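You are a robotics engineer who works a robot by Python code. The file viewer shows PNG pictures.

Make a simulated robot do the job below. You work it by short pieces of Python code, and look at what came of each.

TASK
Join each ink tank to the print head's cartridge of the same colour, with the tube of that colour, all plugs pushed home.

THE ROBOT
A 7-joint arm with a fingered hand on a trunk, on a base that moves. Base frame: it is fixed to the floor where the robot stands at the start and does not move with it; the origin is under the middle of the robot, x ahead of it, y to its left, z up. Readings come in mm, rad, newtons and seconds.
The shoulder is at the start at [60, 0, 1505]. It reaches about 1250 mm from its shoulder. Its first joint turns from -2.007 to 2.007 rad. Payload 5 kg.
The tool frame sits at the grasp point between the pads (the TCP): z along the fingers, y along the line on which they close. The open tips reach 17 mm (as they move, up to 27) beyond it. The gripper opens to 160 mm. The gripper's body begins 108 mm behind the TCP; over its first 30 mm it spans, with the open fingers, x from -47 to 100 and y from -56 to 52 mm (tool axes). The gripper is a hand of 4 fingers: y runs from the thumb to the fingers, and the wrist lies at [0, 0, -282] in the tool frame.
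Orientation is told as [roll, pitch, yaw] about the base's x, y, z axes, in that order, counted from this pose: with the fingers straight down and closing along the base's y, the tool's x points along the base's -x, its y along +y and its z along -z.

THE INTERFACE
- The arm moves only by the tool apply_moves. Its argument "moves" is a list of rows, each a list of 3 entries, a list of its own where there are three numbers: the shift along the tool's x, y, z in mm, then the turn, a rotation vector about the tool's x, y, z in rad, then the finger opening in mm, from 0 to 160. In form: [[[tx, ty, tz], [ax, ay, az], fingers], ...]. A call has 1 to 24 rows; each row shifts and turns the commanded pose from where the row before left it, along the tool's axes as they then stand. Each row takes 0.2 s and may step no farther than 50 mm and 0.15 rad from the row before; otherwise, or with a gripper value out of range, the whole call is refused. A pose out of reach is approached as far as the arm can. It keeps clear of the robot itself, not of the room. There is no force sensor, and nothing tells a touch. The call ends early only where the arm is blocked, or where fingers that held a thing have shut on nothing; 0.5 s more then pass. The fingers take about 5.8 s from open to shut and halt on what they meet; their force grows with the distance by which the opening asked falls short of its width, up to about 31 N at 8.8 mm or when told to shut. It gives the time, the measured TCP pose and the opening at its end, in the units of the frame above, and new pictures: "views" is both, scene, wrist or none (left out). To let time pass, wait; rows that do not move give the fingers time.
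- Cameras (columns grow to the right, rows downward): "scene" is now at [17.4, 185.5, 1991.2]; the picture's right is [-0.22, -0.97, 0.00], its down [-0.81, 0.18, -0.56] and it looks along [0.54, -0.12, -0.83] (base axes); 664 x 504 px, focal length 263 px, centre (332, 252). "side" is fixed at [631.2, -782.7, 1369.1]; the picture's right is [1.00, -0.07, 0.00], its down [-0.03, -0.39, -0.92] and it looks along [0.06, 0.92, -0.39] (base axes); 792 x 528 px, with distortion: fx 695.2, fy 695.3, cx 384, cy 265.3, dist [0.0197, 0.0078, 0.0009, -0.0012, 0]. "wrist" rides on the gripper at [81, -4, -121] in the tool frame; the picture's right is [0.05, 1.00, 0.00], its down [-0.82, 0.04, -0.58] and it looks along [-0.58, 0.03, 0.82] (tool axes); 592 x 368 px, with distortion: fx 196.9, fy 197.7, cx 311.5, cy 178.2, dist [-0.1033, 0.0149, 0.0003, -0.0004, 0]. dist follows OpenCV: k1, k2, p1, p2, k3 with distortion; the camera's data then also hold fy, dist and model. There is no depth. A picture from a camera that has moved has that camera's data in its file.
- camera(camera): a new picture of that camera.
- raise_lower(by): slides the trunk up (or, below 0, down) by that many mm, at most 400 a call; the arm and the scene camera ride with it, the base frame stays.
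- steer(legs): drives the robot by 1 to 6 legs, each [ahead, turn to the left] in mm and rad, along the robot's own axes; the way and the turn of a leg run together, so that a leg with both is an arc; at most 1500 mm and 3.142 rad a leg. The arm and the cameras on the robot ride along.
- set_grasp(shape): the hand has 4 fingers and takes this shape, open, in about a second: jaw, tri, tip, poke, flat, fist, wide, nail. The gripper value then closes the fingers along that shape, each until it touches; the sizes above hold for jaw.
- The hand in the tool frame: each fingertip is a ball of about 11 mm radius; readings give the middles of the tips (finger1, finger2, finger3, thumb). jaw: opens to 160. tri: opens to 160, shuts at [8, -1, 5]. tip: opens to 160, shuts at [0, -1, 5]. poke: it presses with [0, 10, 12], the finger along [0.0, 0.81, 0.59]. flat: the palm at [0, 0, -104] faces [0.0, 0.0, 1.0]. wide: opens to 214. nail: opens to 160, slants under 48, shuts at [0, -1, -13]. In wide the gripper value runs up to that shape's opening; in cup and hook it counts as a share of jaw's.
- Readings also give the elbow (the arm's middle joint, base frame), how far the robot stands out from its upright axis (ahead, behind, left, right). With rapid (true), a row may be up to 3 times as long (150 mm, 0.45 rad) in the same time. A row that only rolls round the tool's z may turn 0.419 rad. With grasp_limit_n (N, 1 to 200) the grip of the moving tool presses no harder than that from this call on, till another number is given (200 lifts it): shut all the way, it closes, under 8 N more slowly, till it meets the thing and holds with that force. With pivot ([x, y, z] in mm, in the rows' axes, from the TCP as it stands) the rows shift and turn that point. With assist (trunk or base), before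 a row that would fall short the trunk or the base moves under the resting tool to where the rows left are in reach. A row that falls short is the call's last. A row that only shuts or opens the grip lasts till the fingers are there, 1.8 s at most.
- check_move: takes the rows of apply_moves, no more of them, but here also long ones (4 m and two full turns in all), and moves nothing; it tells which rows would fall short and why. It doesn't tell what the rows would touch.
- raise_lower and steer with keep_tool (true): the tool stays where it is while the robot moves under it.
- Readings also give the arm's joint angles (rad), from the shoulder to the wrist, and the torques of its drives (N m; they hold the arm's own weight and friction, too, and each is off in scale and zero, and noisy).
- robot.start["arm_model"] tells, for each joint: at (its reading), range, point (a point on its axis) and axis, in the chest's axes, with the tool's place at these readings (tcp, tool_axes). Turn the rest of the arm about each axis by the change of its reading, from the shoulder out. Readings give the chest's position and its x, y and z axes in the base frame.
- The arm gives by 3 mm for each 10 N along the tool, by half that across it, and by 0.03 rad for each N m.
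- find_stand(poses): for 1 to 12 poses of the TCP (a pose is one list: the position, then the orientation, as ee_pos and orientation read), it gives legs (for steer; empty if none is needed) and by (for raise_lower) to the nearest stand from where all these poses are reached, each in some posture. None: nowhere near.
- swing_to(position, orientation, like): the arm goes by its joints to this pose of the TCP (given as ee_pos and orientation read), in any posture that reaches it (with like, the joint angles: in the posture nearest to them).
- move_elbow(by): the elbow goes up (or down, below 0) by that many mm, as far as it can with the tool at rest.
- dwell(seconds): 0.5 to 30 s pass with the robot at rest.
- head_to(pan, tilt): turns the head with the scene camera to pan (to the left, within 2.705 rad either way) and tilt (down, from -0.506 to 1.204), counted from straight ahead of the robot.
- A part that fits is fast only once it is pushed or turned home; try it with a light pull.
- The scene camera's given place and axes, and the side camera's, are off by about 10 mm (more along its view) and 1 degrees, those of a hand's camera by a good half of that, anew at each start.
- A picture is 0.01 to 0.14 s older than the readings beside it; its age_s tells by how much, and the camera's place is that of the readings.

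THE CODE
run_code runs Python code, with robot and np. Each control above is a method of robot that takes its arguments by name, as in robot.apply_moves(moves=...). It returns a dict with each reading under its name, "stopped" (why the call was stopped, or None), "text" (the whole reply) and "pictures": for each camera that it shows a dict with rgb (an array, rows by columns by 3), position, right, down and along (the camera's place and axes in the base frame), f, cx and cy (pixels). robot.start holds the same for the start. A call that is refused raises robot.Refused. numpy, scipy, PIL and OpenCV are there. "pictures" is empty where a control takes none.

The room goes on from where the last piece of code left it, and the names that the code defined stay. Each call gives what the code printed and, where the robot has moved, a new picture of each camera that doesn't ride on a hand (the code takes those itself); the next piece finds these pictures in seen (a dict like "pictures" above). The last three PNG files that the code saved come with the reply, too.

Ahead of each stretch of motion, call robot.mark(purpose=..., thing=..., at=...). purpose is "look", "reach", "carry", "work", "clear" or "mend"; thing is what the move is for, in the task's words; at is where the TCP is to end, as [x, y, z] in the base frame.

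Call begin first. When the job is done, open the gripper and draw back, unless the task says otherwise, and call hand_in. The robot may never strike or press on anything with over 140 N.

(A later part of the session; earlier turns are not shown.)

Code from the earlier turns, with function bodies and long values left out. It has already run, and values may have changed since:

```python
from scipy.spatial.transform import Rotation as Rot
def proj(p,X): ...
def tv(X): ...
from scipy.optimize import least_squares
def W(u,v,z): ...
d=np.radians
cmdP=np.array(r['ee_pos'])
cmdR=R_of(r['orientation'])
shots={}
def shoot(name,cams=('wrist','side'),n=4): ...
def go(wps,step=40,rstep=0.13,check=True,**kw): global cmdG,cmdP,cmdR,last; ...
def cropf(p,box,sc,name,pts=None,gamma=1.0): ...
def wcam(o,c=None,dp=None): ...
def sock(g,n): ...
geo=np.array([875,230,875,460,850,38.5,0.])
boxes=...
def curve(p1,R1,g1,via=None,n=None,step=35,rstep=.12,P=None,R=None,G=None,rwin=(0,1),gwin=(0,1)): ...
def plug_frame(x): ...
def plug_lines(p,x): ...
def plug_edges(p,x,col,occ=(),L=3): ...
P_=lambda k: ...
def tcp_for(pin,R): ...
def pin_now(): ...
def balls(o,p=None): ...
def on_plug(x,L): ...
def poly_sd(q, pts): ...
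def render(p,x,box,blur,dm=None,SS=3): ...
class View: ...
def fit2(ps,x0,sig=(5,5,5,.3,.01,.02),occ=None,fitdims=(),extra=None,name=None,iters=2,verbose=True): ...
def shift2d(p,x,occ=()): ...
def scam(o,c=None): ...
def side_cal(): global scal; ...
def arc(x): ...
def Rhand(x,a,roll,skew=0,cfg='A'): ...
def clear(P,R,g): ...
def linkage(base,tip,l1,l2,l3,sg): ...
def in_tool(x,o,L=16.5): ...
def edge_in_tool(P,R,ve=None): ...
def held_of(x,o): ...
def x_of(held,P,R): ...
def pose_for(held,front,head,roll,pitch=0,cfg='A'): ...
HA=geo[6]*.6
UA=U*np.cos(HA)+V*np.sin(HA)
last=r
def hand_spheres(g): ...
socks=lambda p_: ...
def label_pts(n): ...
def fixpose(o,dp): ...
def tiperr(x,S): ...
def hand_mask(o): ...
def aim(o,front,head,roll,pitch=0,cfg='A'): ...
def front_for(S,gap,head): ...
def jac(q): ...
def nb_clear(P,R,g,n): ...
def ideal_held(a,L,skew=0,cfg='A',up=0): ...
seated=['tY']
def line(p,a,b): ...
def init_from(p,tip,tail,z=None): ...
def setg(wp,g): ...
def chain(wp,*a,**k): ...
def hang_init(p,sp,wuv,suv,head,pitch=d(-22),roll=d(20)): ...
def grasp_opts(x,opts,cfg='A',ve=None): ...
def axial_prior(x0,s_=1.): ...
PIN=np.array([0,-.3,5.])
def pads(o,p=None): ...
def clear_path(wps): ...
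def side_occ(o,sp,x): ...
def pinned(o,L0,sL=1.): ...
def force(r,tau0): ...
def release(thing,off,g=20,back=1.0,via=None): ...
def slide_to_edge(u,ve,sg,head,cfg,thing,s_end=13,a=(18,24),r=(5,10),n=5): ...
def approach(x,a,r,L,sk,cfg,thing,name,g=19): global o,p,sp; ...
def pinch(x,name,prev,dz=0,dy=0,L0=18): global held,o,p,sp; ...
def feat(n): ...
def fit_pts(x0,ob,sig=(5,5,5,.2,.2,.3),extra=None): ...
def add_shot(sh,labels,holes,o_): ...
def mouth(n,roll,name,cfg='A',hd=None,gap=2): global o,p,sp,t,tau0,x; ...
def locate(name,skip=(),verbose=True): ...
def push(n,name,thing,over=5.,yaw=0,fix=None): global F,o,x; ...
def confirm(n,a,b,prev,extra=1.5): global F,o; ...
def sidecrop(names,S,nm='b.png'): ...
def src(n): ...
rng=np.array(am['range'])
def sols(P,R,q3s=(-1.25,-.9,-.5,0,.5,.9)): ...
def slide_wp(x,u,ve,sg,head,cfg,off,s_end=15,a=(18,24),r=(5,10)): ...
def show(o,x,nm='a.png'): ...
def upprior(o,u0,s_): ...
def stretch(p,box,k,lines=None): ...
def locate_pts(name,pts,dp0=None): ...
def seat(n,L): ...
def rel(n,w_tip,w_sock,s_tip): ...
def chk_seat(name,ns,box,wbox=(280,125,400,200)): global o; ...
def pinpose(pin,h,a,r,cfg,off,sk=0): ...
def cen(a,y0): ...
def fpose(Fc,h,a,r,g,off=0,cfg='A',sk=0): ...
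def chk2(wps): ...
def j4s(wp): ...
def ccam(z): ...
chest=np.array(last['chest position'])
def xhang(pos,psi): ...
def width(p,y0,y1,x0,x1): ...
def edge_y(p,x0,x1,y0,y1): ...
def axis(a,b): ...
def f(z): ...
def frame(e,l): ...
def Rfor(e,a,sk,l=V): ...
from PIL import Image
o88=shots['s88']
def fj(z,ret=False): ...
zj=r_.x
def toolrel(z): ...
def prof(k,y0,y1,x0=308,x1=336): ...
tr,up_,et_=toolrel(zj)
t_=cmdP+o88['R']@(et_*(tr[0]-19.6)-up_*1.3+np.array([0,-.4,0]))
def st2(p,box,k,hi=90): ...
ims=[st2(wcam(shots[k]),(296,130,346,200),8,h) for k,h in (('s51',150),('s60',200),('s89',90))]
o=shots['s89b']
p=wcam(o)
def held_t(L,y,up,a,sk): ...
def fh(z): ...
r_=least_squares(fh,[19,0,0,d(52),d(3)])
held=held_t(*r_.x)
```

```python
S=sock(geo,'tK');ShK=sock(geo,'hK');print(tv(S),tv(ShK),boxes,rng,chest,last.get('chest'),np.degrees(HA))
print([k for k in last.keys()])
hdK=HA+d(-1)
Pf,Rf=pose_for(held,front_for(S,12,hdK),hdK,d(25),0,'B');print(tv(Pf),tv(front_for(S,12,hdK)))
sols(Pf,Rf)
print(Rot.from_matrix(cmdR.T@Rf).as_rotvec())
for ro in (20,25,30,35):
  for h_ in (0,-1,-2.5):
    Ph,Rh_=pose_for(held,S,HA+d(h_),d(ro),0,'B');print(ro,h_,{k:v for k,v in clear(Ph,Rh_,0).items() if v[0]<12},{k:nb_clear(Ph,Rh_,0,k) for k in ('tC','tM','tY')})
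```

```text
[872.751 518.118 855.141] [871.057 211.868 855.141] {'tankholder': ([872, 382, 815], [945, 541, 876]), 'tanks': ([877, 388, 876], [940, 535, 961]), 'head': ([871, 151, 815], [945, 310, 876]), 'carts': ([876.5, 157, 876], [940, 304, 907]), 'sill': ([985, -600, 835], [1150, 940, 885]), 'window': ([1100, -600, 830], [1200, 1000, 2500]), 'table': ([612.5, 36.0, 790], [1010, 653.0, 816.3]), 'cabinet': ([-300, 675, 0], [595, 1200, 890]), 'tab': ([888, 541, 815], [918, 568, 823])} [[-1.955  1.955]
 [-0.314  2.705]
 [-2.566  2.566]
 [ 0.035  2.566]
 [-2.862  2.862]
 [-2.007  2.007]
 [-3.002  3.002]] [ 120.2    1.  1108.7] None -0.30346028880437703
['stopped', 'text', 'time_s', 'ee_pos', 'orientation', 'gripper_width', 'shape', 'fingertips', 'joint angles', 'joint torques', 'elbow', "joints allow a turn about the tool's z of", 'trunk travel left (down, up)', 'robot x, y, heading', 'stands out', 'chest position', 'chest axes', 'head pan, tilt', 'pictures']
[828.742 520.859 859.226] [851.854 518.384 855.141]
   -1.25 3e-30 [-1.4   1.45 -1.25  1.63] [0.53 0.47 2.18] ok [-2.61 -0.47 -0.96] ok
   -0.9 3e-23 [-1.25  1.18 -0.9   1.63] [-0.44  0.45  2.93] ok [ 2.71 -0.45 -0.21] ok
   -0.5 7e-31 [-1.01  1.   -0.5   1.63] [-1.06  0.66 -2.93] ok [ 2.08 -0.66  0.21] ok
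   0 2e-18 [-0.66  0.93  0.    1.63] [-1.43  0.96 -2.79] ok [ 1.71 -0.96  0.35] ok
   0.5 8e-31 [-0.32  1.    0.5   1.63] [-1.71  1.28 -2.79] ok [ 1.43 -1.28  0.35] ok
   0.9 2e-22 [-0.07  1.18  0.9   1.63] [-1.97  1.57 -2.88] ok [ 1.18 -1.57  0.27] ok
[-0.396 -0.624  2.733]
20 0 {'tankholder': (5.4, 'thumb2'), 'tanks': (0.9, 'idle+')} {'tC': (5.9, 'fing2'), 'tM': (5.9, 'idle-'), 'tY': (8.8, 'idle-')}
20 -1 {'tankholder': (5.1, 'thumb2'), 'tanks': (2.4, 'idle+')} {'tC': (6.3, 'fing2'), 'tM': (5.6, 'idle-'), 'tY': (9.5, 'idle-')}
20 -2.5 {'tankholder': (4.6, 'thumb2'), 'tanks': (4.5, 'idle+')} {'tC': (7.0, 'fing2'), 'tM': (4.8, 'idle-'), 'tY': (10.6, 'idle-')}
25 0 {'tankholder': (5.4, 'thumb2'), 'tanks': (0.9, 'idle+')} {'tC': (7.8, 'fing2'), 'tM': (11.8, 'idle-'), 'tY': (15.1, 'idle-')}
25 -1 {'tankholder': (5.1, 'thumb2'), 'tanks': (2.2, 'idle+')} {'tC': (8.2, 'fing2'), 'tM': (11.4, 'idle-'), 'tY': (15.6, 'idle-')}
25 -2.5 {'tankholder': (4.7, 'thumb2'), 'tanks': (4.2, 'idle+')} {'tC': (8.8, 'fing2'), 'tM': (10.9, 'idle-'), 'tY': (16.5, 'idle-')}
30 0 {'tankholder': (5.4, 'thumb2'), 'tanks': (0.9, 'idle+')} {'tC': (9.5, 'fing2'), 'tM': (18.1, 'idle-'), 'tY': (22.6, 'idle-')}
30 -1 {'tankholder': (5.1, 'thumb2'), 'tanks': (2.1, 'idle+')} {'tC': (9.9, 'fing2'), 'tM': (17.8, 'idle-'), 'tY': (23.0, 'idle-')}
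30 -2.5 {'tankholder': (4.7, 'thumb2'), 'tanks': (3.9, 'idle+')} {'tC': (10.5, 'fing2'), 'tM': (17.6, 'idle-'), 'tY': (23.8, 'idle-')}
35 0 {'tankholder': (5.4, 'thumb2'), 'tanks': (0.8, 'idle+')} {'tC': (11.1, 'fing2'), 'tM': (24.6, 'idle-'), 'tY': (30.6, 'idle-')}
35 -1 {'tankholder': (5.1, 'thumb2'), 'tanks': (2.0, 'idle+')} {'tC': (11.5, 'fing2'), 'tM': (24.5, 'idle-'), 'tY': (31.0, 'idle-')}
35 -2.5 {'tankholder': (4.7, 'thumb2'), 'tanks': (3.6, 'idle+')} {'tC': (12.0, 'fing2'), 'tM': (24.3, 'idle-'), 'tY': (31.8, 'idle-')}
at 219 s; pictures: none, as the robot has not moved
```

```python
from scipy.interpolate import CubicSpline,PchipInterpolator
R_s=cmdR.copy();pin_s=pin_now();pin_f=Pf+Rf@PIN
rv=Rot.from_matrix(R_s.T@Rf).as_rotvec()
def path(kn,n=30):
    kn=np.array(kn,float);T=np.r_[0,kn[:,0],1];X=np.vstack([tv(pin_s),kn[:,1:4],tv(pin_f)]);fr=np.r_[0,kn[:,4],1];yw=np.r_[0,kn[:,5],0]
    cs=CubicSpline(T,X,bc_type='natural');cf=PchipInterpolator(T,fr);cy=PchipInterpolator(T,yw)
    ts=np.linspace(0,1,n+1)[1:];ts=.6*ts+.4*(3*ts**2-2*ts**3);wp=[]
    for t_ in ts:
        R=Rot.from_euler('z',d(cy(t_))).as_matrix()@R_s@Rot.from_rotvec(rv*cf(t_)).as_matrix();wp.append((tcp_for(W(*cs(t_)),R),R,0))
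    return wp
def report(wp):
    Q=j4s(wp);Rp,Pp=cmdR,cmdP
    for w_,q in zip(wp,Q):
        tail=w_[0]+w_[1]@(held[0]-33*held[1][:,0]);c=clear(w_[0],w_[1],8)
        print(tv(w_[0]).round(0),'nose',tv(w_[1]@held[1][:,0]).round(2),q.round(2),'dEdge %.0f dHK %.0f'%(np.linalg.norm(tail-W(613,360,818)),np.linalg.norm(tail-ShK+UA*33)),c['table'],c['cabinet'][0],'step %.0f %.2f'%(np.linalg.norm(w_[0]-Pp),Rot.from_matrix(Rp.T@w_[1]).magnitude()));Rp,Pp=w_[1],w_[0]
wp=path([[.25,555,400,740,.17,8],[.5,570,430,845,.55,22],[.75,700,490,888,.93,14]],24);report(wp)
```

```text
[569. 369. 652.] nose [-0.03  0.05 -1.  ] [-1.12  1.1  -0.43  2.37  0.3  -0.64 -0.57] dEdge 161 dHK 362 (69.7, 'palm') 172.3 step 12 0.02
[567. 374. 665.] nose [-0.02  0.08 -1.  ] [-1.12  1.08 -0.43  2.39  0.31 -0.65 -0.56] dEdge 150 dHK 360 (63.2, 'idle-') 167.4 step 13 0.03
[564. 379. 678.] nose [-0.01  0.12 -0.99] [-1.13  1.05 -0.43  2.41  0.32 -0.66 -0.53] dEdge 139 dHK 358 (52.8, 'idle-') 162.0 step 15 0.04
[561. 384. 693.] nose [-0.    0.17 -0.99] [-1.14  1.02 -0.43  2.43  0.34 -0.68 -0.49] dEdge 127 dHK 356 (38.5, 'idle-') 156.7 step 16 0.06
[558. 390. 710.] nose [ 0.02  0.23 -0.97] [-1.15  0.98 -0.43  2.45  0.35 -0.7  -0.44] dEdge 114 dHK 354 (21.4, 'idle-') 151.9 step 18 0.07
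[554. 395. 728.] nose [ 0.04  0.3  -0.95] [-1.16  0.95 -0.43  2.48  0.36 -0.73 -0.38] dEdge 103 dHK 353 (15.1, 'idle-') 148.2 step 19 0.09
[551. 400. 747.] nose [ 0.06  0.37 -0.93] [-1.17  0.91 -0.43  2.5   0.38 -0.76 -0.31] dEdge 92 dHK 351 (15.6, 'idle-') 146.1 step 20 0.10
[548. 404. 768.] nose [ 0.09  0.46 -0.88] [-1.18  0.88 -0.43  2.53  0.39 -0.8  -0.21] dEdge 84 dHK 351 (35.0, 'idle-') 147.2 step 21 0.13
[547. 409. 789.] nose [ 0.14  0.57 -0.81] [-1.19  0.85 -0.43  2.56  0.4  -0.86 -0.07] dEdge 79 dHK 350 (46.1, 'fing2') 152.7 step 22 0.16
[549. 414. 810.] nose [ 0.19  0.68 -0.71] [-1.2   0.82 -0.43  2.58  0.42 -0.91  0.09] dEdge 77 dHK 348 (43.4, 'fing2') 162.7 step 22 0.19
[554. 420. 830.] nose [ 0.27  0.76 -0.59] [-1.2   0.79 -0.43  2.58  0.46 -0.93  0.25] dEdge 78 dHK 346 (41.1, 'fing2') 179.9 step 22 0.21
[566. 429. 848.] nose [ 0.37  0.8  -0.48] [-1.21  0.75 -0.43  2.56  0.54 -0.91  0.38] dEdge 82 dHK 341 (41.3, 'thumb2') 184.9 step 23 0.21
[585. 440. 863.] nose [ 0.5   0.79 -0.36] [-1.21  0.73 -0.43  2.5   0.68 -0.85  0.49] dEdge 89 dHK 335 (32.8, 'thumb2') 165.7 step 26 0.24
[608. 452. 875.] nose [ 0.65  0.72 -0.24] [-1.21  0.72 -0.43  2.42  0.85 -0.79  0.58] dEdge 100 dHK 329 (31.7, 'thumb2') 148.7 step 29 0.28
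[635. 465. 884.] nose [ 0.78  0.6  -0.14] [-1.2   0.72 -0.43  2.32  1.05 -0.73  0.63] dEdge 117 dHK 323 (40.7, 'thumb2') 143.1 step 31 0.27
[664. 478. 889.] nose [ 0.88  0.47 -0.07] [-1.17  0.73 -0.43  2.22  1.24 -0.68  0.63] dEdge 137 dHK 318 (46.7, 'knuckle') 139.7 step 31 0.22
[692. 489. 891.] nose [ 0.93  0.36 -0.04] [-1.14  0.75 -0.43  2.12  1.39 -0.66  0.59] dEdge 157 dHK 313 (50.5, 'thumb2') 127.8 step 30 0.15
[717. 497. 890.] nose [ 0.96  0.29 -0.03] [-1.1   0.78 -0.43  2.04  1.5  -0.64  0.54] dEdge 177 dHK 310 (50.0, 'thumb2') 117.8 step 27 0.09
[741. 504. 886.] nose [ 0.97  0.23 -0.02] [-1.07  0.82 -0.43  1.96  1.61 -0.64  0.49] dEdge 194 dHK 308 (47.1, 'thumb2') 111.5 step 25 0.08
[762. 509. 881.] nose [ 0.99  0.16 -0.01] [-1.05  0.85 -0.43  1.89  1.71 -0.64  0.43] dEdge 210 dHK 306 (42.6, 'thumb2') 106.4 step 23 0.07
[782. 513. 876.] nose [ 0.99  0.1  -0.  ] [-1.02  0.89 -0.43  1.82  1.8  -0.66  0.38] dEdge 225 dHK 305 (37.2, 'thumb2') 102.0 step 21 0.06
[799. 516. 870.] nose [ 1.    0.05 -0.  ] [-1.    0.92 -0.43  1.75  1.88 -0.67  0.33] dEdge 239 dHK 306 (31.6, 'thumb2') 90.5 step 19 0.05
[815. 519. 864.] nose [ 1.    0.01 -0.  ] [-0.98  0.95 -0.43  1.69  1.95 -0.69  0.29] dEdge 252 dHK 306 (26.0, 'thumb2') 80.3 step 17 0.04
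[829. 521. 859.] nose [ 1.   -0.02 -0.  ] [-0.96  0.98 -0.43  1.63  2.01 -0.71  0.24] dEdge 263 dHK 308 (21.0, 'thumb2') 72.2 step 15 0.03
at 219 s; pictures: none, as the robot has not moved
```

```python
kn=[[.25,553,435,715,.2,0],[.5,560,478,825,.58,8],[.75,685,505,890,.95,8]]
wp=path(kn,24);report(wp);clear_path(wp);chk2(wp)
```

```text
[569. 373. 649.] nose [-0.03  0.06 -1.  ] [-1.13  1.11 -0.43  2.36  0.32 -0.63 -0.55] dEdge 165 dHK 366 (70.3, 'palm') 167.7 step 11 0.04
[567. 382. 657.] nose [-0.02  0.1  -1.  ] [-1.15  1.09 -0.43  2.36  0.35 -0.62 -0.52] dEdge 158 dHK 368 (65.6, 'idle-') 157.8 step 13 0.05
[564. 393. 667.] nose [ 0.    0.14 -0.99] [-1.17  1.08 -0.43  2.36  0.4  -0.62 -0.48] dEdge 152 dHK 370 (56.3, 'idle-') 147.2 step 14 0.07
[560. 403. 678.] nose [ 0.02  0.2  -0.98] [-1.19  1.06 -0.43  2.37  0.45 -0.61 -0.44] dEdge 145 dHK 372 (42.9, 'idle-') 136.7 step 16 0.08
[557. 415. 690.] nose [ 0.05  0.26 -0.96] [-1.22  1.03 -0.43  2.37  0.51 -0.61 -0.39] dEdge 139 dHK 375 (24.9, 'idle-') 127.0 step 17 0.10
[553. 426. 705.] nose [ 0.1   0.33 -0.94] [-1.25  1.01 -0.43  2.37  0.59 -0.61 -0.33] dEdge 133 dHK 378 (4.6, 'idle-') 119.1 step 19 0.12
[549. 436. 722.] nose [ 0.15  0.4  -0.9 ] [-1.28  0.98 -0.43  2.37  0.68 -0.61 -0.28] dEdge 128 dHK 381 (-0.9, 'idle-') 113.9 step 20 0.13
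[545. 446. 741.] nose [ 0.22  0.48 -0.85] [-1.31  0.95 -0.43  2.37  0.77 -0.62 -0.2 ] dEdge 124 dHK 384 (9.6, 'idle-') 113.1 step 22 0.15
[542. 455. 762.] nose [ 0.3   0.57 -0.77] [-1.34  0.92 -0.43  2.38  0.85 -0.65 -0.09] dEdge 122 dHK 387 (32.9, 'idle+') 118.0 step 23 0.18
[542. 463. 784.] nose [ 0.39  0.64 -0.66] [-1.36  0.89 -0.43  2.38  0.93 -0.68  0.03] dEdge 121 dHK 388 (47.6, 'fing2') 127.1 step 24 0.20
[546. 471. 806.] nose [ 0.49  0.68 -0.55] [-1.37  0.86 -0.43  2.37  1.03 -0.7   0.14] dEdge 122 dHK 387 (43.0, 'fing2') 115.9 step 24 0.21
[556. 478. 828.] nose [ 0.59  0.68 -0.44] [-1.37  0.83 -0.43  2.35  1.14 -0.71  0.21] dEdge 124 dHK 384 (37.5, 'fing2') 105.7 step 25 0.21
[573. 484. 848.] nose [ 0.71  0.63 -0.32] [-1.35  0.8  -0.43  2.3   1.28 -0.71  0.27] dEdge 127 dHK 377 (34.8, 'thumb2') 91.3 step 26 0.24
[595. 490. 864.] nose [ 0.82  0.53 -0.2 ] [-1.32  0.78 -0.43  2.23  1.43 -0.71  0.34] dEdge 132 dHK 368 (26.8, 'thumb2') 93.6 step 28 0.26
[621. 496. 878.] nose [ 0.91  0.41 -0.11] [-1.28  0.77 -0.43  2.16  1.56 -0.71  0.4 ] dEdge 141 dHK 358 (35.5, 'thumb2') 109.3 step 30 0.24
[648. 501. 887.] nose [ 0.95  0.29 -0.05] [-1.23  0.77 -0.43  2.09  1.65 -0.71  0.44] dEdge 153 dHK 347 (46.5, 'thumb2') 105.5 step 30 0.19
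[676. 505. 892.] nose [ 0.97  0.22 -0.03] [-1.18  0.78 -0.43  2.03  1.71 -0.7   0.45] dEdge 166 dHK 337 (52.7, 'thumb2') 103.2 step 29 0.11
[703. 509. 893.] nose [ 0.98  0.19 -0.02] [-1.14  0.8  -0.43  1.98  1.73 -0.69  0.44] dEdge 180 dHK 328 (53.8, 'thumb2') 101.6 step 27 0.05
[729. 511. 890.] nose [ 0.99  0.15 -0.01] [-1.1   0.82 -0.43  1.92  1.77 -0.68  0.42] dEdge 195 dHK 320 (51.3, 'thumb2') 98.3 step 26 0.05
[753. 514. 885.] nose [ 0.99  0.11 -0.01] [-1.07  0.85 -0.43  1.86  1.82 -0.68  0.39] dEdge 209 dHK 315 (46.5, 'thumb2') 95.1 step 24 0.05
[775. 516. 879.] nose [ 1.    0.07 -0.  ] [-1.04  0.89 -0.43  1.8   1.87 -0.68  0.35] dEdge 223 dHK 311 (40.3, 'thumb2') 96.9 step 23 0.04
[795. 518. 872.] nose [ 1.    0.03 -0.  ] [-1.01  0.92 -0.43  1.74  1.92 -0.69  0.32] dEdge 237 dHK 308 (33.6, 'thumb2') 89.1 step 21 0.04
[813. 519. 865.] nose [ 1.  0. -0.] [-0.98  0.95 -0.43  1.68  1.97 -0.7   0.28] dEdge 251 dHK 308 (27.0, 'thumb2') 79.8 step 19 0.03
[829. 521. 859.] nose [ 1.   -0.02 -0.  ] [-0.96  0.98 -0.43  1.63  2.01 -0.71  0.24] dEdge 263 dHK 308 (21.0, 'thumb2') 72.2 step 17 0.02
{'tankholder': (26.0, 'thumb2', '99/99'), 'tanks': (23.1, 'idle+', '99/99'), 'table': (-3.5, 'idle-', '21/99'), 'tY': (15.7, 'idle-', '99/99'), 'tM': (11.6, 'idle-', '99/99'), 'tC': (12.0, 'fing2', '99/99')}
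24 every row is in reach
fingertips at the last pose, as now bent (base frame): [[914.0, 207.0, 934.0], [933.0, 283.0, 863.0], [877.0, 200.0, 887.0], [941.0, 308.0, 852.0]]
at 219 s; pictures: scene, side
```

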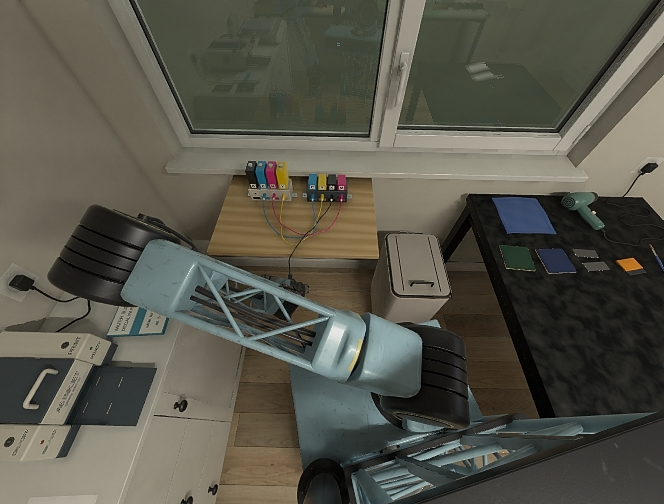

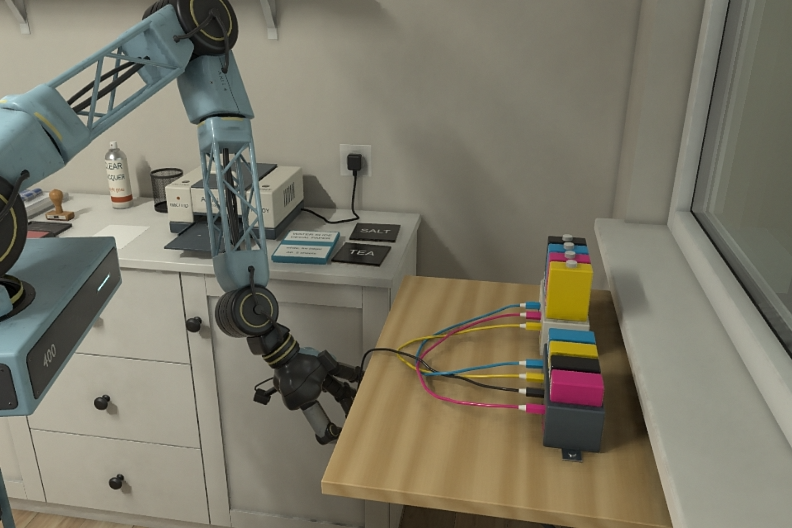

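```python
kn=[[.22,545,415,722,.12,4],[.5,558,458,838,.56,10],[.78,685,500,892,.95,8]]
wp=path(kn,24);report(wp);clear_path(wp);print(tv(np.array(last['elbow'])))
```

```text
[567. 371. 652.] nose [-0.03  0.04 -1.  ] [-1.12  1.1  -0.43  2.37  0.31 -0.63 -0.58] dEdge 162 dHK 365 (71.8, 'palm') 170.0 step 13 0.01
[563. 379. 663.] nose [-0.03  0.06 -1.  ] [-1.14  1.08 -0.43  2.38  0.33 -0.63 -0.57] dEdge 153 dHK 366 (68.2, 'idle-') 162.3 step 14 0.02
[558. 387. 676.] nose [-0.02  0.1  -1.  ] [-1.16  1.05 -0.43  2.39  0.35 -0.62 -0.56] dEdge 144 dHK 368 (60.7, 'idle-') 153.8 step 16 0.04
[552. 396. 690.] nose [-0.01  0.14 -0.99] [-1.18  1.02 -0.43  2.41  0.38 -0.63 -0.53] dEdge 135 dHK 369 (49.1, 'idle-') 144.9 step 17 0.06
[547. 404. 706.] nose [ 0.01  0.19 -0.98] [-1.2   0.98 -0.43  2.42  0.42 -0.63 -0.49] dEdge 127 dHK 371 (34.5, 'idle-') 136.3 step 19 0.07
[543. 413. 723.] nose [ 0.03  0.25 -0.97] [-1.22  0.95 -0.43  2.44  0.46 -0.64 -0.45] dEdge 119 dHK 373 (26.4, 'idle-') 128.7 step 20 0.08
[539. 421. 741.] nose [ 0.06  0.33 -0.94] [-1.24  0.91 -0.43  2.45  0.51 -0.65 -0.38] dEdge 113 dHK 375 (24.1, 'idle-') 123.1 step 21 0.11
[536. 429. 761.] nose [ 0.12  0.44 -0.89] [-1.27  0.88 -0.43  2.47  0.57 -0.68 -0.27] dEdge 108 dHK 375 (32.3, 'idle-') 121.9 step 21 0.17
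[536. 436. 782.] nose [ 0.2   0.55 -0.81] [-1.3   0.86 -0.43  2.48  0.65 -0.71 -0.12] dEdge 106 dHK 376 (55.9, 'fing2') 127.0 step 22 0.21
[538. 443. 802.] nose [ 0.31  0.64 -0.7 ] [-1.33  0.83 -0.43  2.47  0.76 -0.74  0.02] dEdge 105 dHK 375 (52.1, 'fing2') 139.0 step 22 0.24
[544. 450. 822.] nose [ 0.42  0.7  -0.58] [-1.34  0.81 -0.43  2.45  0.88 -0.74  0.15] dEdge 107 dHK 374 (47.1, 'fing2') 142.6 step 22 0.24
[554. 457. 841.] nose [ 0.54  0.7  -0.46] [-1.35  0.78 -0.43  2.42  1.01 -0.74  0.23] dEdge 110 dHK 371 (45.9, 'fing2') 132.2 step 22 0.22
[568. 465. 858.] nose [ 0.65  0.67 -0.35] [-1.34  0.76 -0.43  2.37  1.15 -0.73  0.3 ] dEdge 115 dHK 366 (42.9, 'thumb2') 116.4 step 23 0.23
[587. 473. 872.] nose [ 0.77  0.59 -0.24] [-1.32  0.75 -0.43  2.31  1.3  -0.72  0.36] dEdge 122 dHK 361 (37.5, 'thumb2') 112.0 step 25 0.24
[608. 481. 883.] nose [ 0.86  0.48 -0.14] [-1.29  0.74 -0.43  2.24  1.44 -0.72  0.41] dEdge 131 dHK 354 (40.2, 'thumb2') 119.2 step 26 0.24
[633. 489. 890.] nose [ 0.93  0.37 -0.08] [-1.25  0.75 -0.43  2.16  1.56 -0.71  0.45] dEdge 142 dHK 346 (48.9, 'thumb2') 121.2 step 27 0.20
[659. 496. 894.] nose [ 0.96  0.27 -0.04] [-1.21  0.76 -0.43  2.09  1.65 -0.7   0.47] dEdge 154 dHK 338 (54.1, 'thumb2') 109.9 step 27 0.15
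[686. 502. 895.] nose [ 0.98  0.21 -0.02] [-1.17  0.78 -0.43  2.03  1.7  -0.7   0.46] dEdge 168 dHK 330 (55.0, 'thumb2') 107.5 step 28 0.08
[713. 506. 891.] nose [ 0.99  0.16 -0.01] [-1.12  0.81 -0.43  1.96  1.75 -0.69  0.43] dEdge 182 dHK 322 (52.3, 'thumb2') 102.5 step 28 0.06
[739. 510. 886.] nose [ 0.99  0.12 -0.01] [-1.09  0.84 -0.43  1.89  1.8  -0.68  0.4 ] dEdge 198 dHK 315 (47.3, 'thumb2') 96.5 step 27 0.05
[765. 514. 879.] nose [ 1.    0.07 -0.  ] [-1.05  0.88 -0.43  1.83  1.86 -0.68  0.37] dEdge 215 dHK 311 (40.9, 'thumb2') 95.0 step 26 0.05
[788. 516. 872.] nose [ 1.    0.03 -0.  ] [-1.02  0.91 -0.43  1.76  1.92 -0.69  0.33] dEdge 232 dHK 308 (34.0, 'thumb2') 90.3 step 25 0.04
[810. 519. 865.] nose [ 1.  0. -0.] [-0.99  0.95 -0.43  1.69  1.97 -0.7   0.29] dEdge 248 dHK 307 (27.2, 'thumb2') 80.3 step 23 0.03
[829. 521. 859.] nose [ 1.   -0.02 -0.  ] [-0.96  0.98 -0.43  1.63  2.01 -0.71  0.24] dEdge 263 dHK 308 (21.0, 'thumb2') 72.2 step 20 0.03
{'tankholder': (26.0, 'thumb2', '104/104'), 'tanks': (23.1, 'idle+', '104/104'), 'table': (14.7, 'idle-', '24/104'), 'tY': (15.7, 'idle-', '104/104'), 'tM': (11.6, 'idle-', '104/104'), 'tC': (12.0, 'fing2', '104/104')}
[ 287.852  497.313 1287.1  ]
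at 219 s; pictures: none, as the robot has not moved
```

```python
kn=[[.22,541,415,722,.11,4],[.5,556,458,838,.56,10],[.78,685,500,892,.95,8]]
fine=path(kn,600)
def resample(fine,step=30,rstep=.125):
    c=[0];Pp,Rp=cmdP,cmdR
    for i,w_ in enumerate(fine):
        c.append(c[-1]+max(np.linalg.norm(w_[0]-Pp)/step,Rot.from_matrix(Rp.T@w_[1]).magnitude()/rstep,20/len(fine)));Pp,Rp=w_[:2]
    c=np.array(c[1:]);n=int(np.ceil(c[-1]));return [fine[min(np.searchsorted(c,c[-1]*k/n-1e-9),len(fine)-1)] for k in range(1,n+1)]
wpK=resample(fine);print(len(wpK));b=clear_path(wpK);print(j4s(wpK)[:,3].max(),tv(wpK[23][0]))
assert b['table'][0]>12
robot.mark(purpose='carry',thing="black tube's plug to the black ink tank",at=[float(v) for v in Pf])
go(wpK[:24],step=45,rstep=.148)
shoot('s90');o=shots['s90'];p=wcam(o);sp=scam(o);x=x_of(held,o['P'],o['R'])
Image.fromarray(p['rgb'].astype(np.uint8)).resize((1184,736)).save('c.png')
Image.fromarray(stretch(p,(285,120,355,200),10)).save('a.png')
```

```text
30
{'tankholder': (26.0, 'thumb2', '106/106'), 'tanks': (23.1, 'idle+', '106/106'), 'table': (19.5, 'idle-', '22/106'), 'tY': (15.7, 'idle-', '106/106'), 'tM': (11.6, 'idle-', '106/106'), 'tC': (12.0, 'fing2', '106/106')}
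2.4803027918990983 [667.089 497.764 894.801]
t 224.8 stop None uvz [668.4 498.4 895.2] err [1.3 0.7 0.4] roterr(deg uvz) [-0.16 -0.22  0.16] g 8.9 
  q [-1.049, 0.735, -0.25, 2.065, 1.606, -0.819, 0.476] tips [0.1, 13.0, 5.1] [0.0, -15.7, 3.2] tau [-1.16, -35.12, -7.16, -7.54, -0.52, -1.54, -0.03]
at 225 s; pictures: scene, side, c.png, a.png
```

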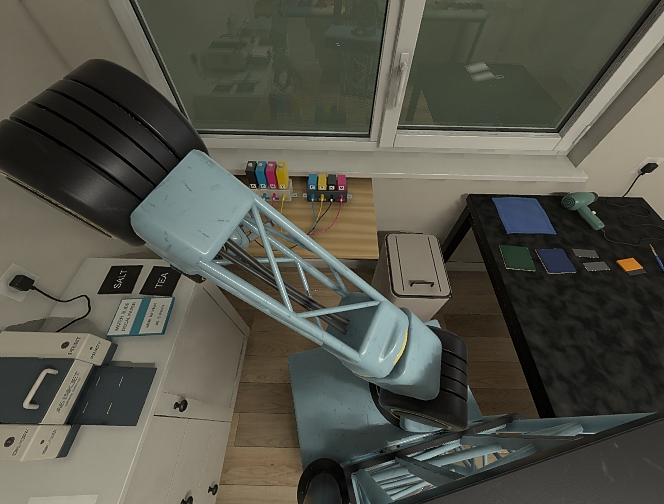

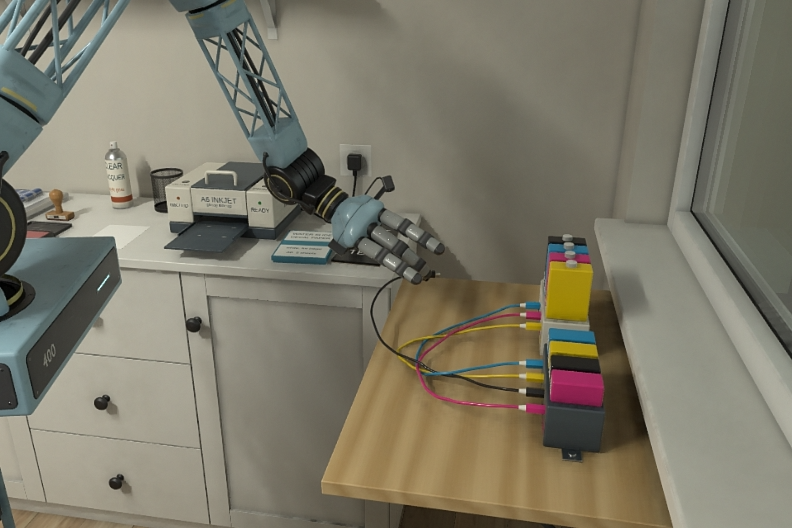

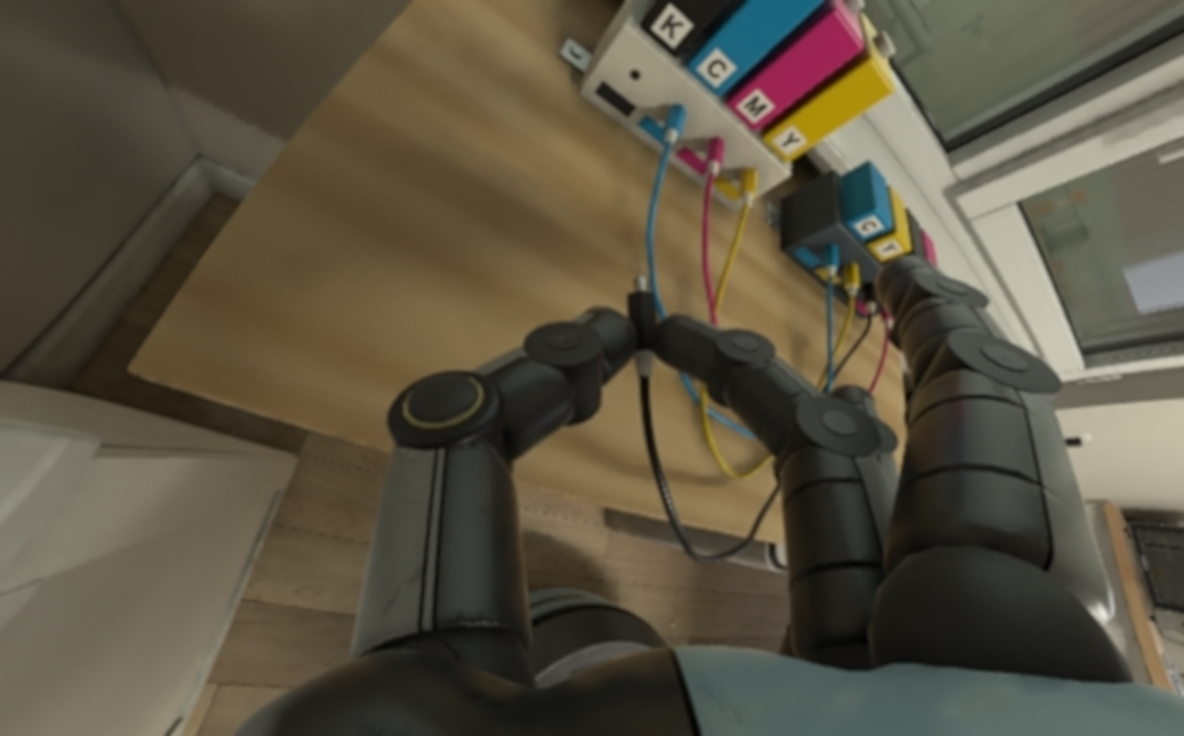

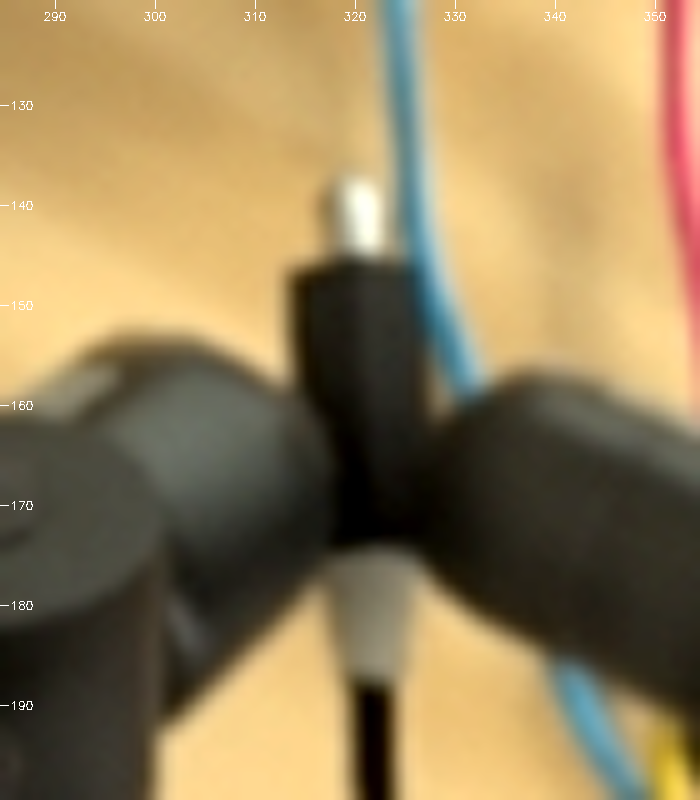

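```python
o=locate('s90',skip=seated);p=wcam(o);sp=scam(o);x=x_of(held,o['P'],o['R']);in_tool(x,o)
c_,R_=plug_frame(x);print([proj(sp,c_+R_@feat(n)) for n in ('tip','front','rear','tail')])
Image.fromarray(np.vstack([stretch(sp,(395,255,455,295),14),stretch(sp,(395,255,455,295),14,plug_lines(sp,x))])).save('a.png')
```

```text
located ['LtC', 'tK'] dp [ 0.34 -1.45  0.99] [ 0.02 -0.05 -0.04] rms 0.15
L 19.2  axis offset: y 0.1 up -1.4  tilt 51.9 skew 3.6
[array([439.736, 272.954]), array([434.634, 272.959]), array([421.022, 272.972]), array([416.303, 272.977])]
at 225 s; pictures: a.png
```

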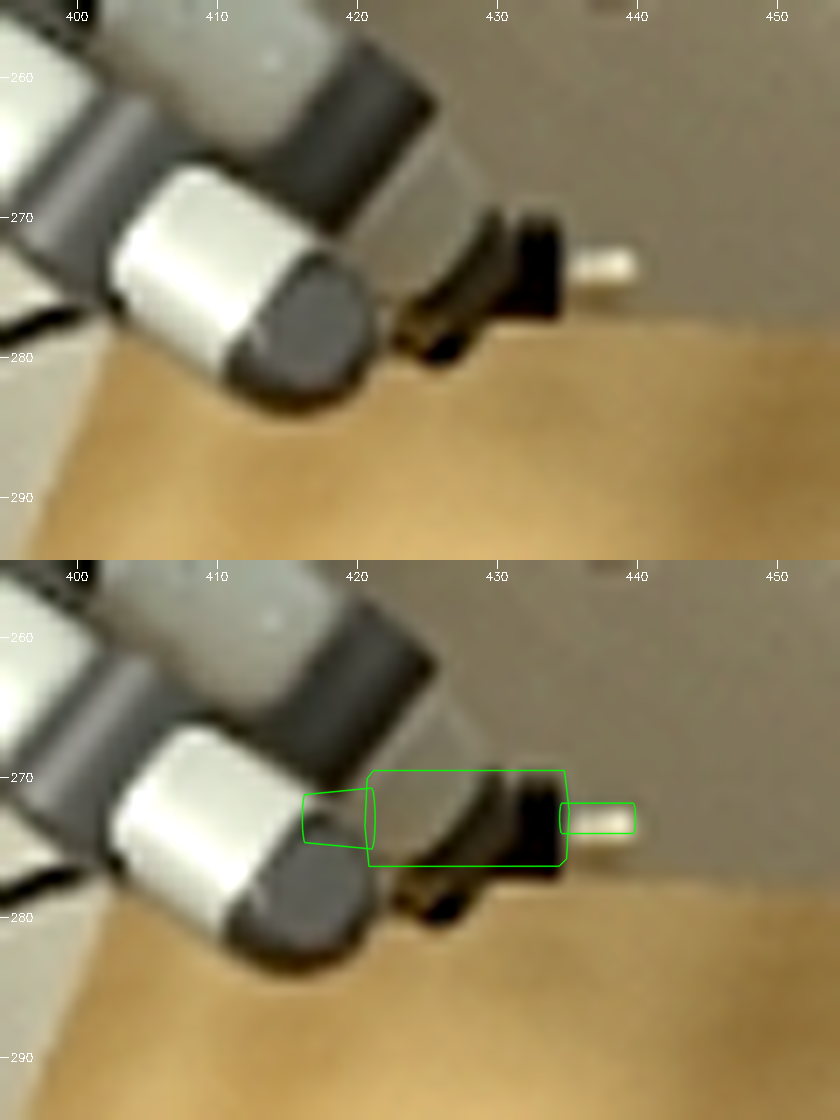

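```python
x=fit_pts(x,[(p,'tip',(319.9,137.8)),(p,'front',(320.3,147.6)),(p,'rear',(321.4,175.9)),(sp,'tip',(439.7,273.9)),(sp,'front',(434.5,273.7))],sig=(5,5,5,.1,.05,.01));in_tool(x,o);held=held_of(x,o)
hdK=HA+d(-1)
P1,R1=aim(o,front_for(S,11,hdK),hdK,d(25),0,'B')
wp=setg(curve(P1,R1,0,via=[P1+W(-70,-4,22)],step=34),0);b=clear_path(wp);print(len(wp),tv(P1))
assert min(v[0] for v in b.values())>6
go(wp)
shoot('s91');o=locate('s91',skip=seated);p=wcam(o);sp=scam(o);x=x_of(held,o['P'],o['R']);tiperr(x,S)
c_,R_=plug_frame(x);print([proj(sp,c_+R_@feat(n)) for n in ('tip','front','rear','tail')],proj(sp,S),proj(p,S))
Image.fromarray(np.vstack([stretch(sp,(490,280,555,315),14),stretch(sp,(490,280,555,315),14,plug_lines(sp,x))])).save('a.png')
Image.fromarray(np.hstack([stretch(p,(295,110,350,200),10),stretch(p,(295,110,350,200),10,plug_lines(p,x))])).save('b.png')
```

```text
uvz [692.22 499.49 890.88] hpr [ 14.2  -1.5 -32. ] res [-0.   0.2 -0.   0.2 -0.  -0.1  0.3 -0.3  0.4 -0.1]
L 19.6  axis offset: y 0.4 up -2.6  tilt 51.8 skew 3.6
{'tankholder': (27.0, 'thumb2', '24/24'), 'tanks': (23.9, 'idle+', '24/24'), 'table': (20.6, 'thumb2', '24/24'), 'tY': (16.5, 'idle-', '24/24'), 'tM': (10.8, 'idle-', '24/24'), 'tC': (13.0, 'fing2', '24/24')}
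7 [827.76  522.431 858.812]
t 226.7 stop None uvz [828.3 522.  859. ] err [ 0.5 -0.4  0.2] roterr(deg uvz) [-0.24 -0.03  0.26] g 8.9 
  q [-0.822, 0.946, -0.223, 1.625, 1.861, -0.829, 0.297] tips [0.1, 13.0, 5.1] [0.0, -15.7, 3.2] tau [-1.51, -43.71, -8.06, -11.2, -0.96, -1.21, 0.02]
located ['tK', 'LtK'] dp [ 1.06 -0.11  0.11] [-0.02 -0.01  0.  ] rms 0.11
tip-socket [-11.08   0.41  -1.19] front-socket [-19.98   0.59  -1.16] head,pitch [-1.1 -0.2]
[array([532.882, 295.892]), array([527.652, 295.435]), array([513.796, 294.223]), array([509.026, 293.806])] [539.478 295.868] [320.266 125.552]
at 227 s; pictures: scene, side, a.png, b.png
```

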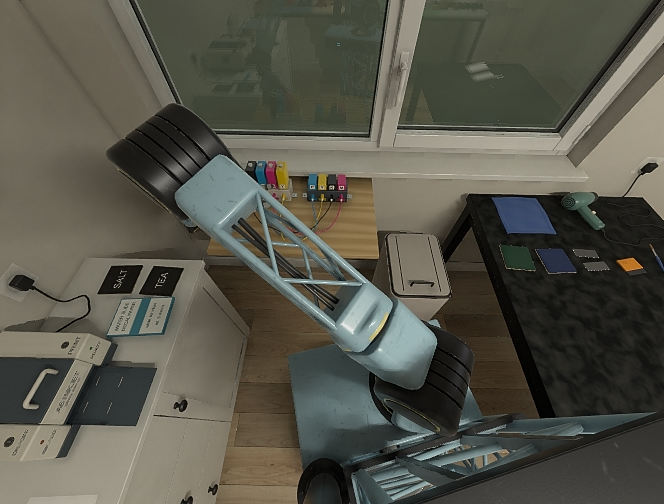

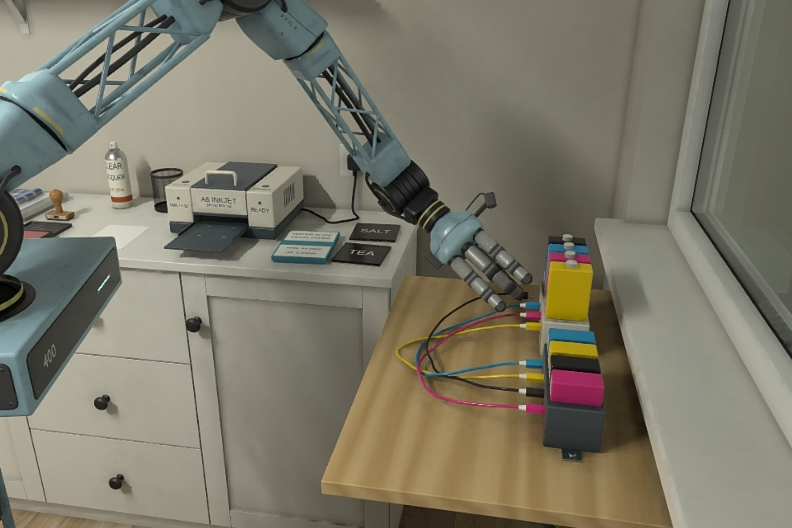

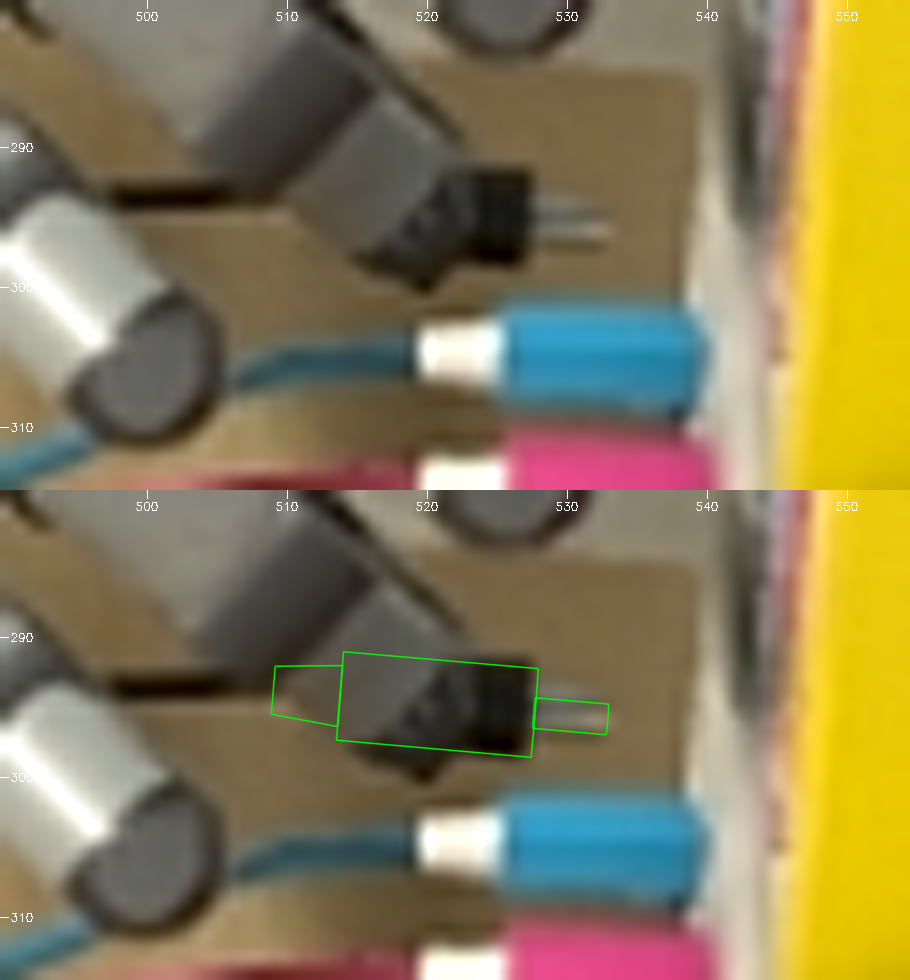

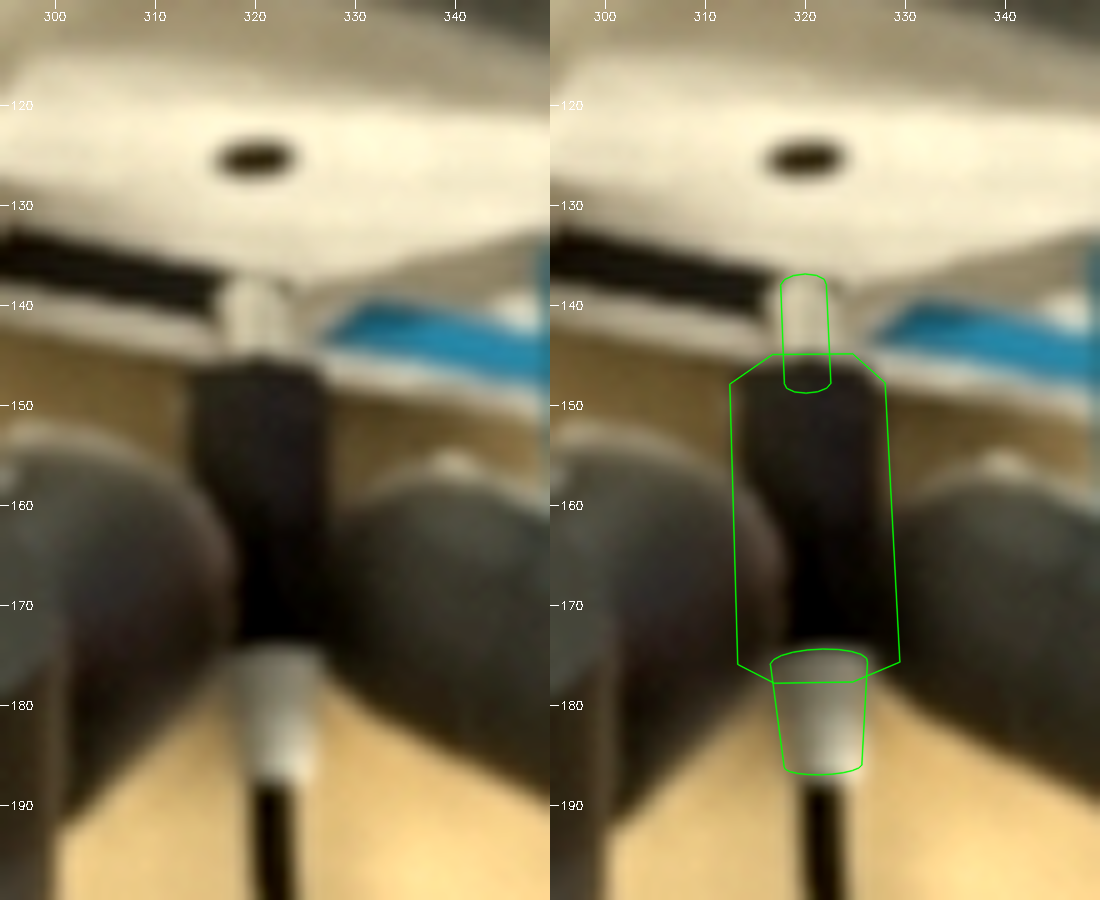

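```python
SC=sock(geo,'tC');print(proj(sp,SC),proj(sp,SC-UA*28))
x=fit_pts(x,[(p,'tip',(319.8,138.0)),(p,'front',(320.3,147.7)),(p,'rear',(321.6,175.9)),(p,'tail',(321.8,186.1)),(sp,'tip',(532.9,295.45)),(sp,'front',(527.5,295.05)),(sp,'tail',(509,293.6))],sig=(5,5,5,.1,.05,.01));in_tool(x,o);held=held_of(x,o);tiperr(x,S)
mouth('tK',25,'s92','B',hdK)
c_,R_=plug_frame(x);print([proj(sp,c_+R_@feat(n)) for n in ('tip','front','rear','tail')],proj(sp,S),proj(p,S))
Image.fromarray(np.vstack([stretch(sp,(490,280,555,315),14),stretch(sp,(490,280,555,315),14,plug_lines(sp,x))])).save('a.png')
Image.fromarray(np.hstack([stretch(p,(295,110,350,200),10),stretch(p,(295,110,350,200),10,plug_lines(p,x))])).save('b.png')
```

```text
[539.871 305.417] [522.906 304.047]
uvz [852.6  518.98 854.48] hpr [ -0.9  -0.1 -25. ] res [ 0.  -0.2 -0.   0.1 -0.1 -0.   0.1  0.1 -0.1  0.1  0.1  0.1 -0.1 -0.1]
L 19.4  axis offset: y 0.4 up -2.1  tilt 51.6 skew 3.7
tip-socket [-11.25   0.72  -0.67] front-socket [-20.15   0.87  -0.67] head,pitch [-0.9 -0.1]
[ 9.265 -0.502  0.648]
t 227.8 stop None uvz [837.9 523.2 859.4] err [ 0.9  1.2 -0.1] roterr(deg uvz) [-0.42 -0.09  0.02] g 8.9 
  q [-0.819, 0.955, -0.236, 1.604, 1.878, -0.824, 0.278] tips [0.1, 13.0, 5.1] [0.0, -15.7, 3.2] tau [-1.73, -44.47, -7.56, -10.88, -1.08, -1.17, 0.04]
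located ['LtK'] dp [ 0.42 -1.16  0.65] [ 0.02 -0.02  0.  ] rms 0.15
tip-socket [-2.29  0.46  0.35] front-socket [-11.19   0.7    0.33] head,pitch [-1.5  0.1]
{'tankholder': (5.1, 'thumb2'), 'tanks': (2.9, 'idle+')} {'tY': (17.5, 'idle-'), 'hY': (162.3, 'idle-'), 'hK': (199.9, 'idle-'), 'tM': (11.9, 'idle-'), 'hC': (125.0, 'idle-'), 'tC': (9.8, 'fing2'), 'hM': (237.6, 'idle-')} [[29.4, 94.0, 4.2], [0.1, 13.0, 5.1], [-30.1, 94.8, 4.8], [0.0, -15.7, 3.2]]
[array([538.134, 295.471]), array([532.886, 295.021]), array([518.985, 293.827]), array([514.201, 293.416])] [539.478 295.868] [319.942 135.606]
at 228 s; pictures: scene, side, a.png, b.png
```

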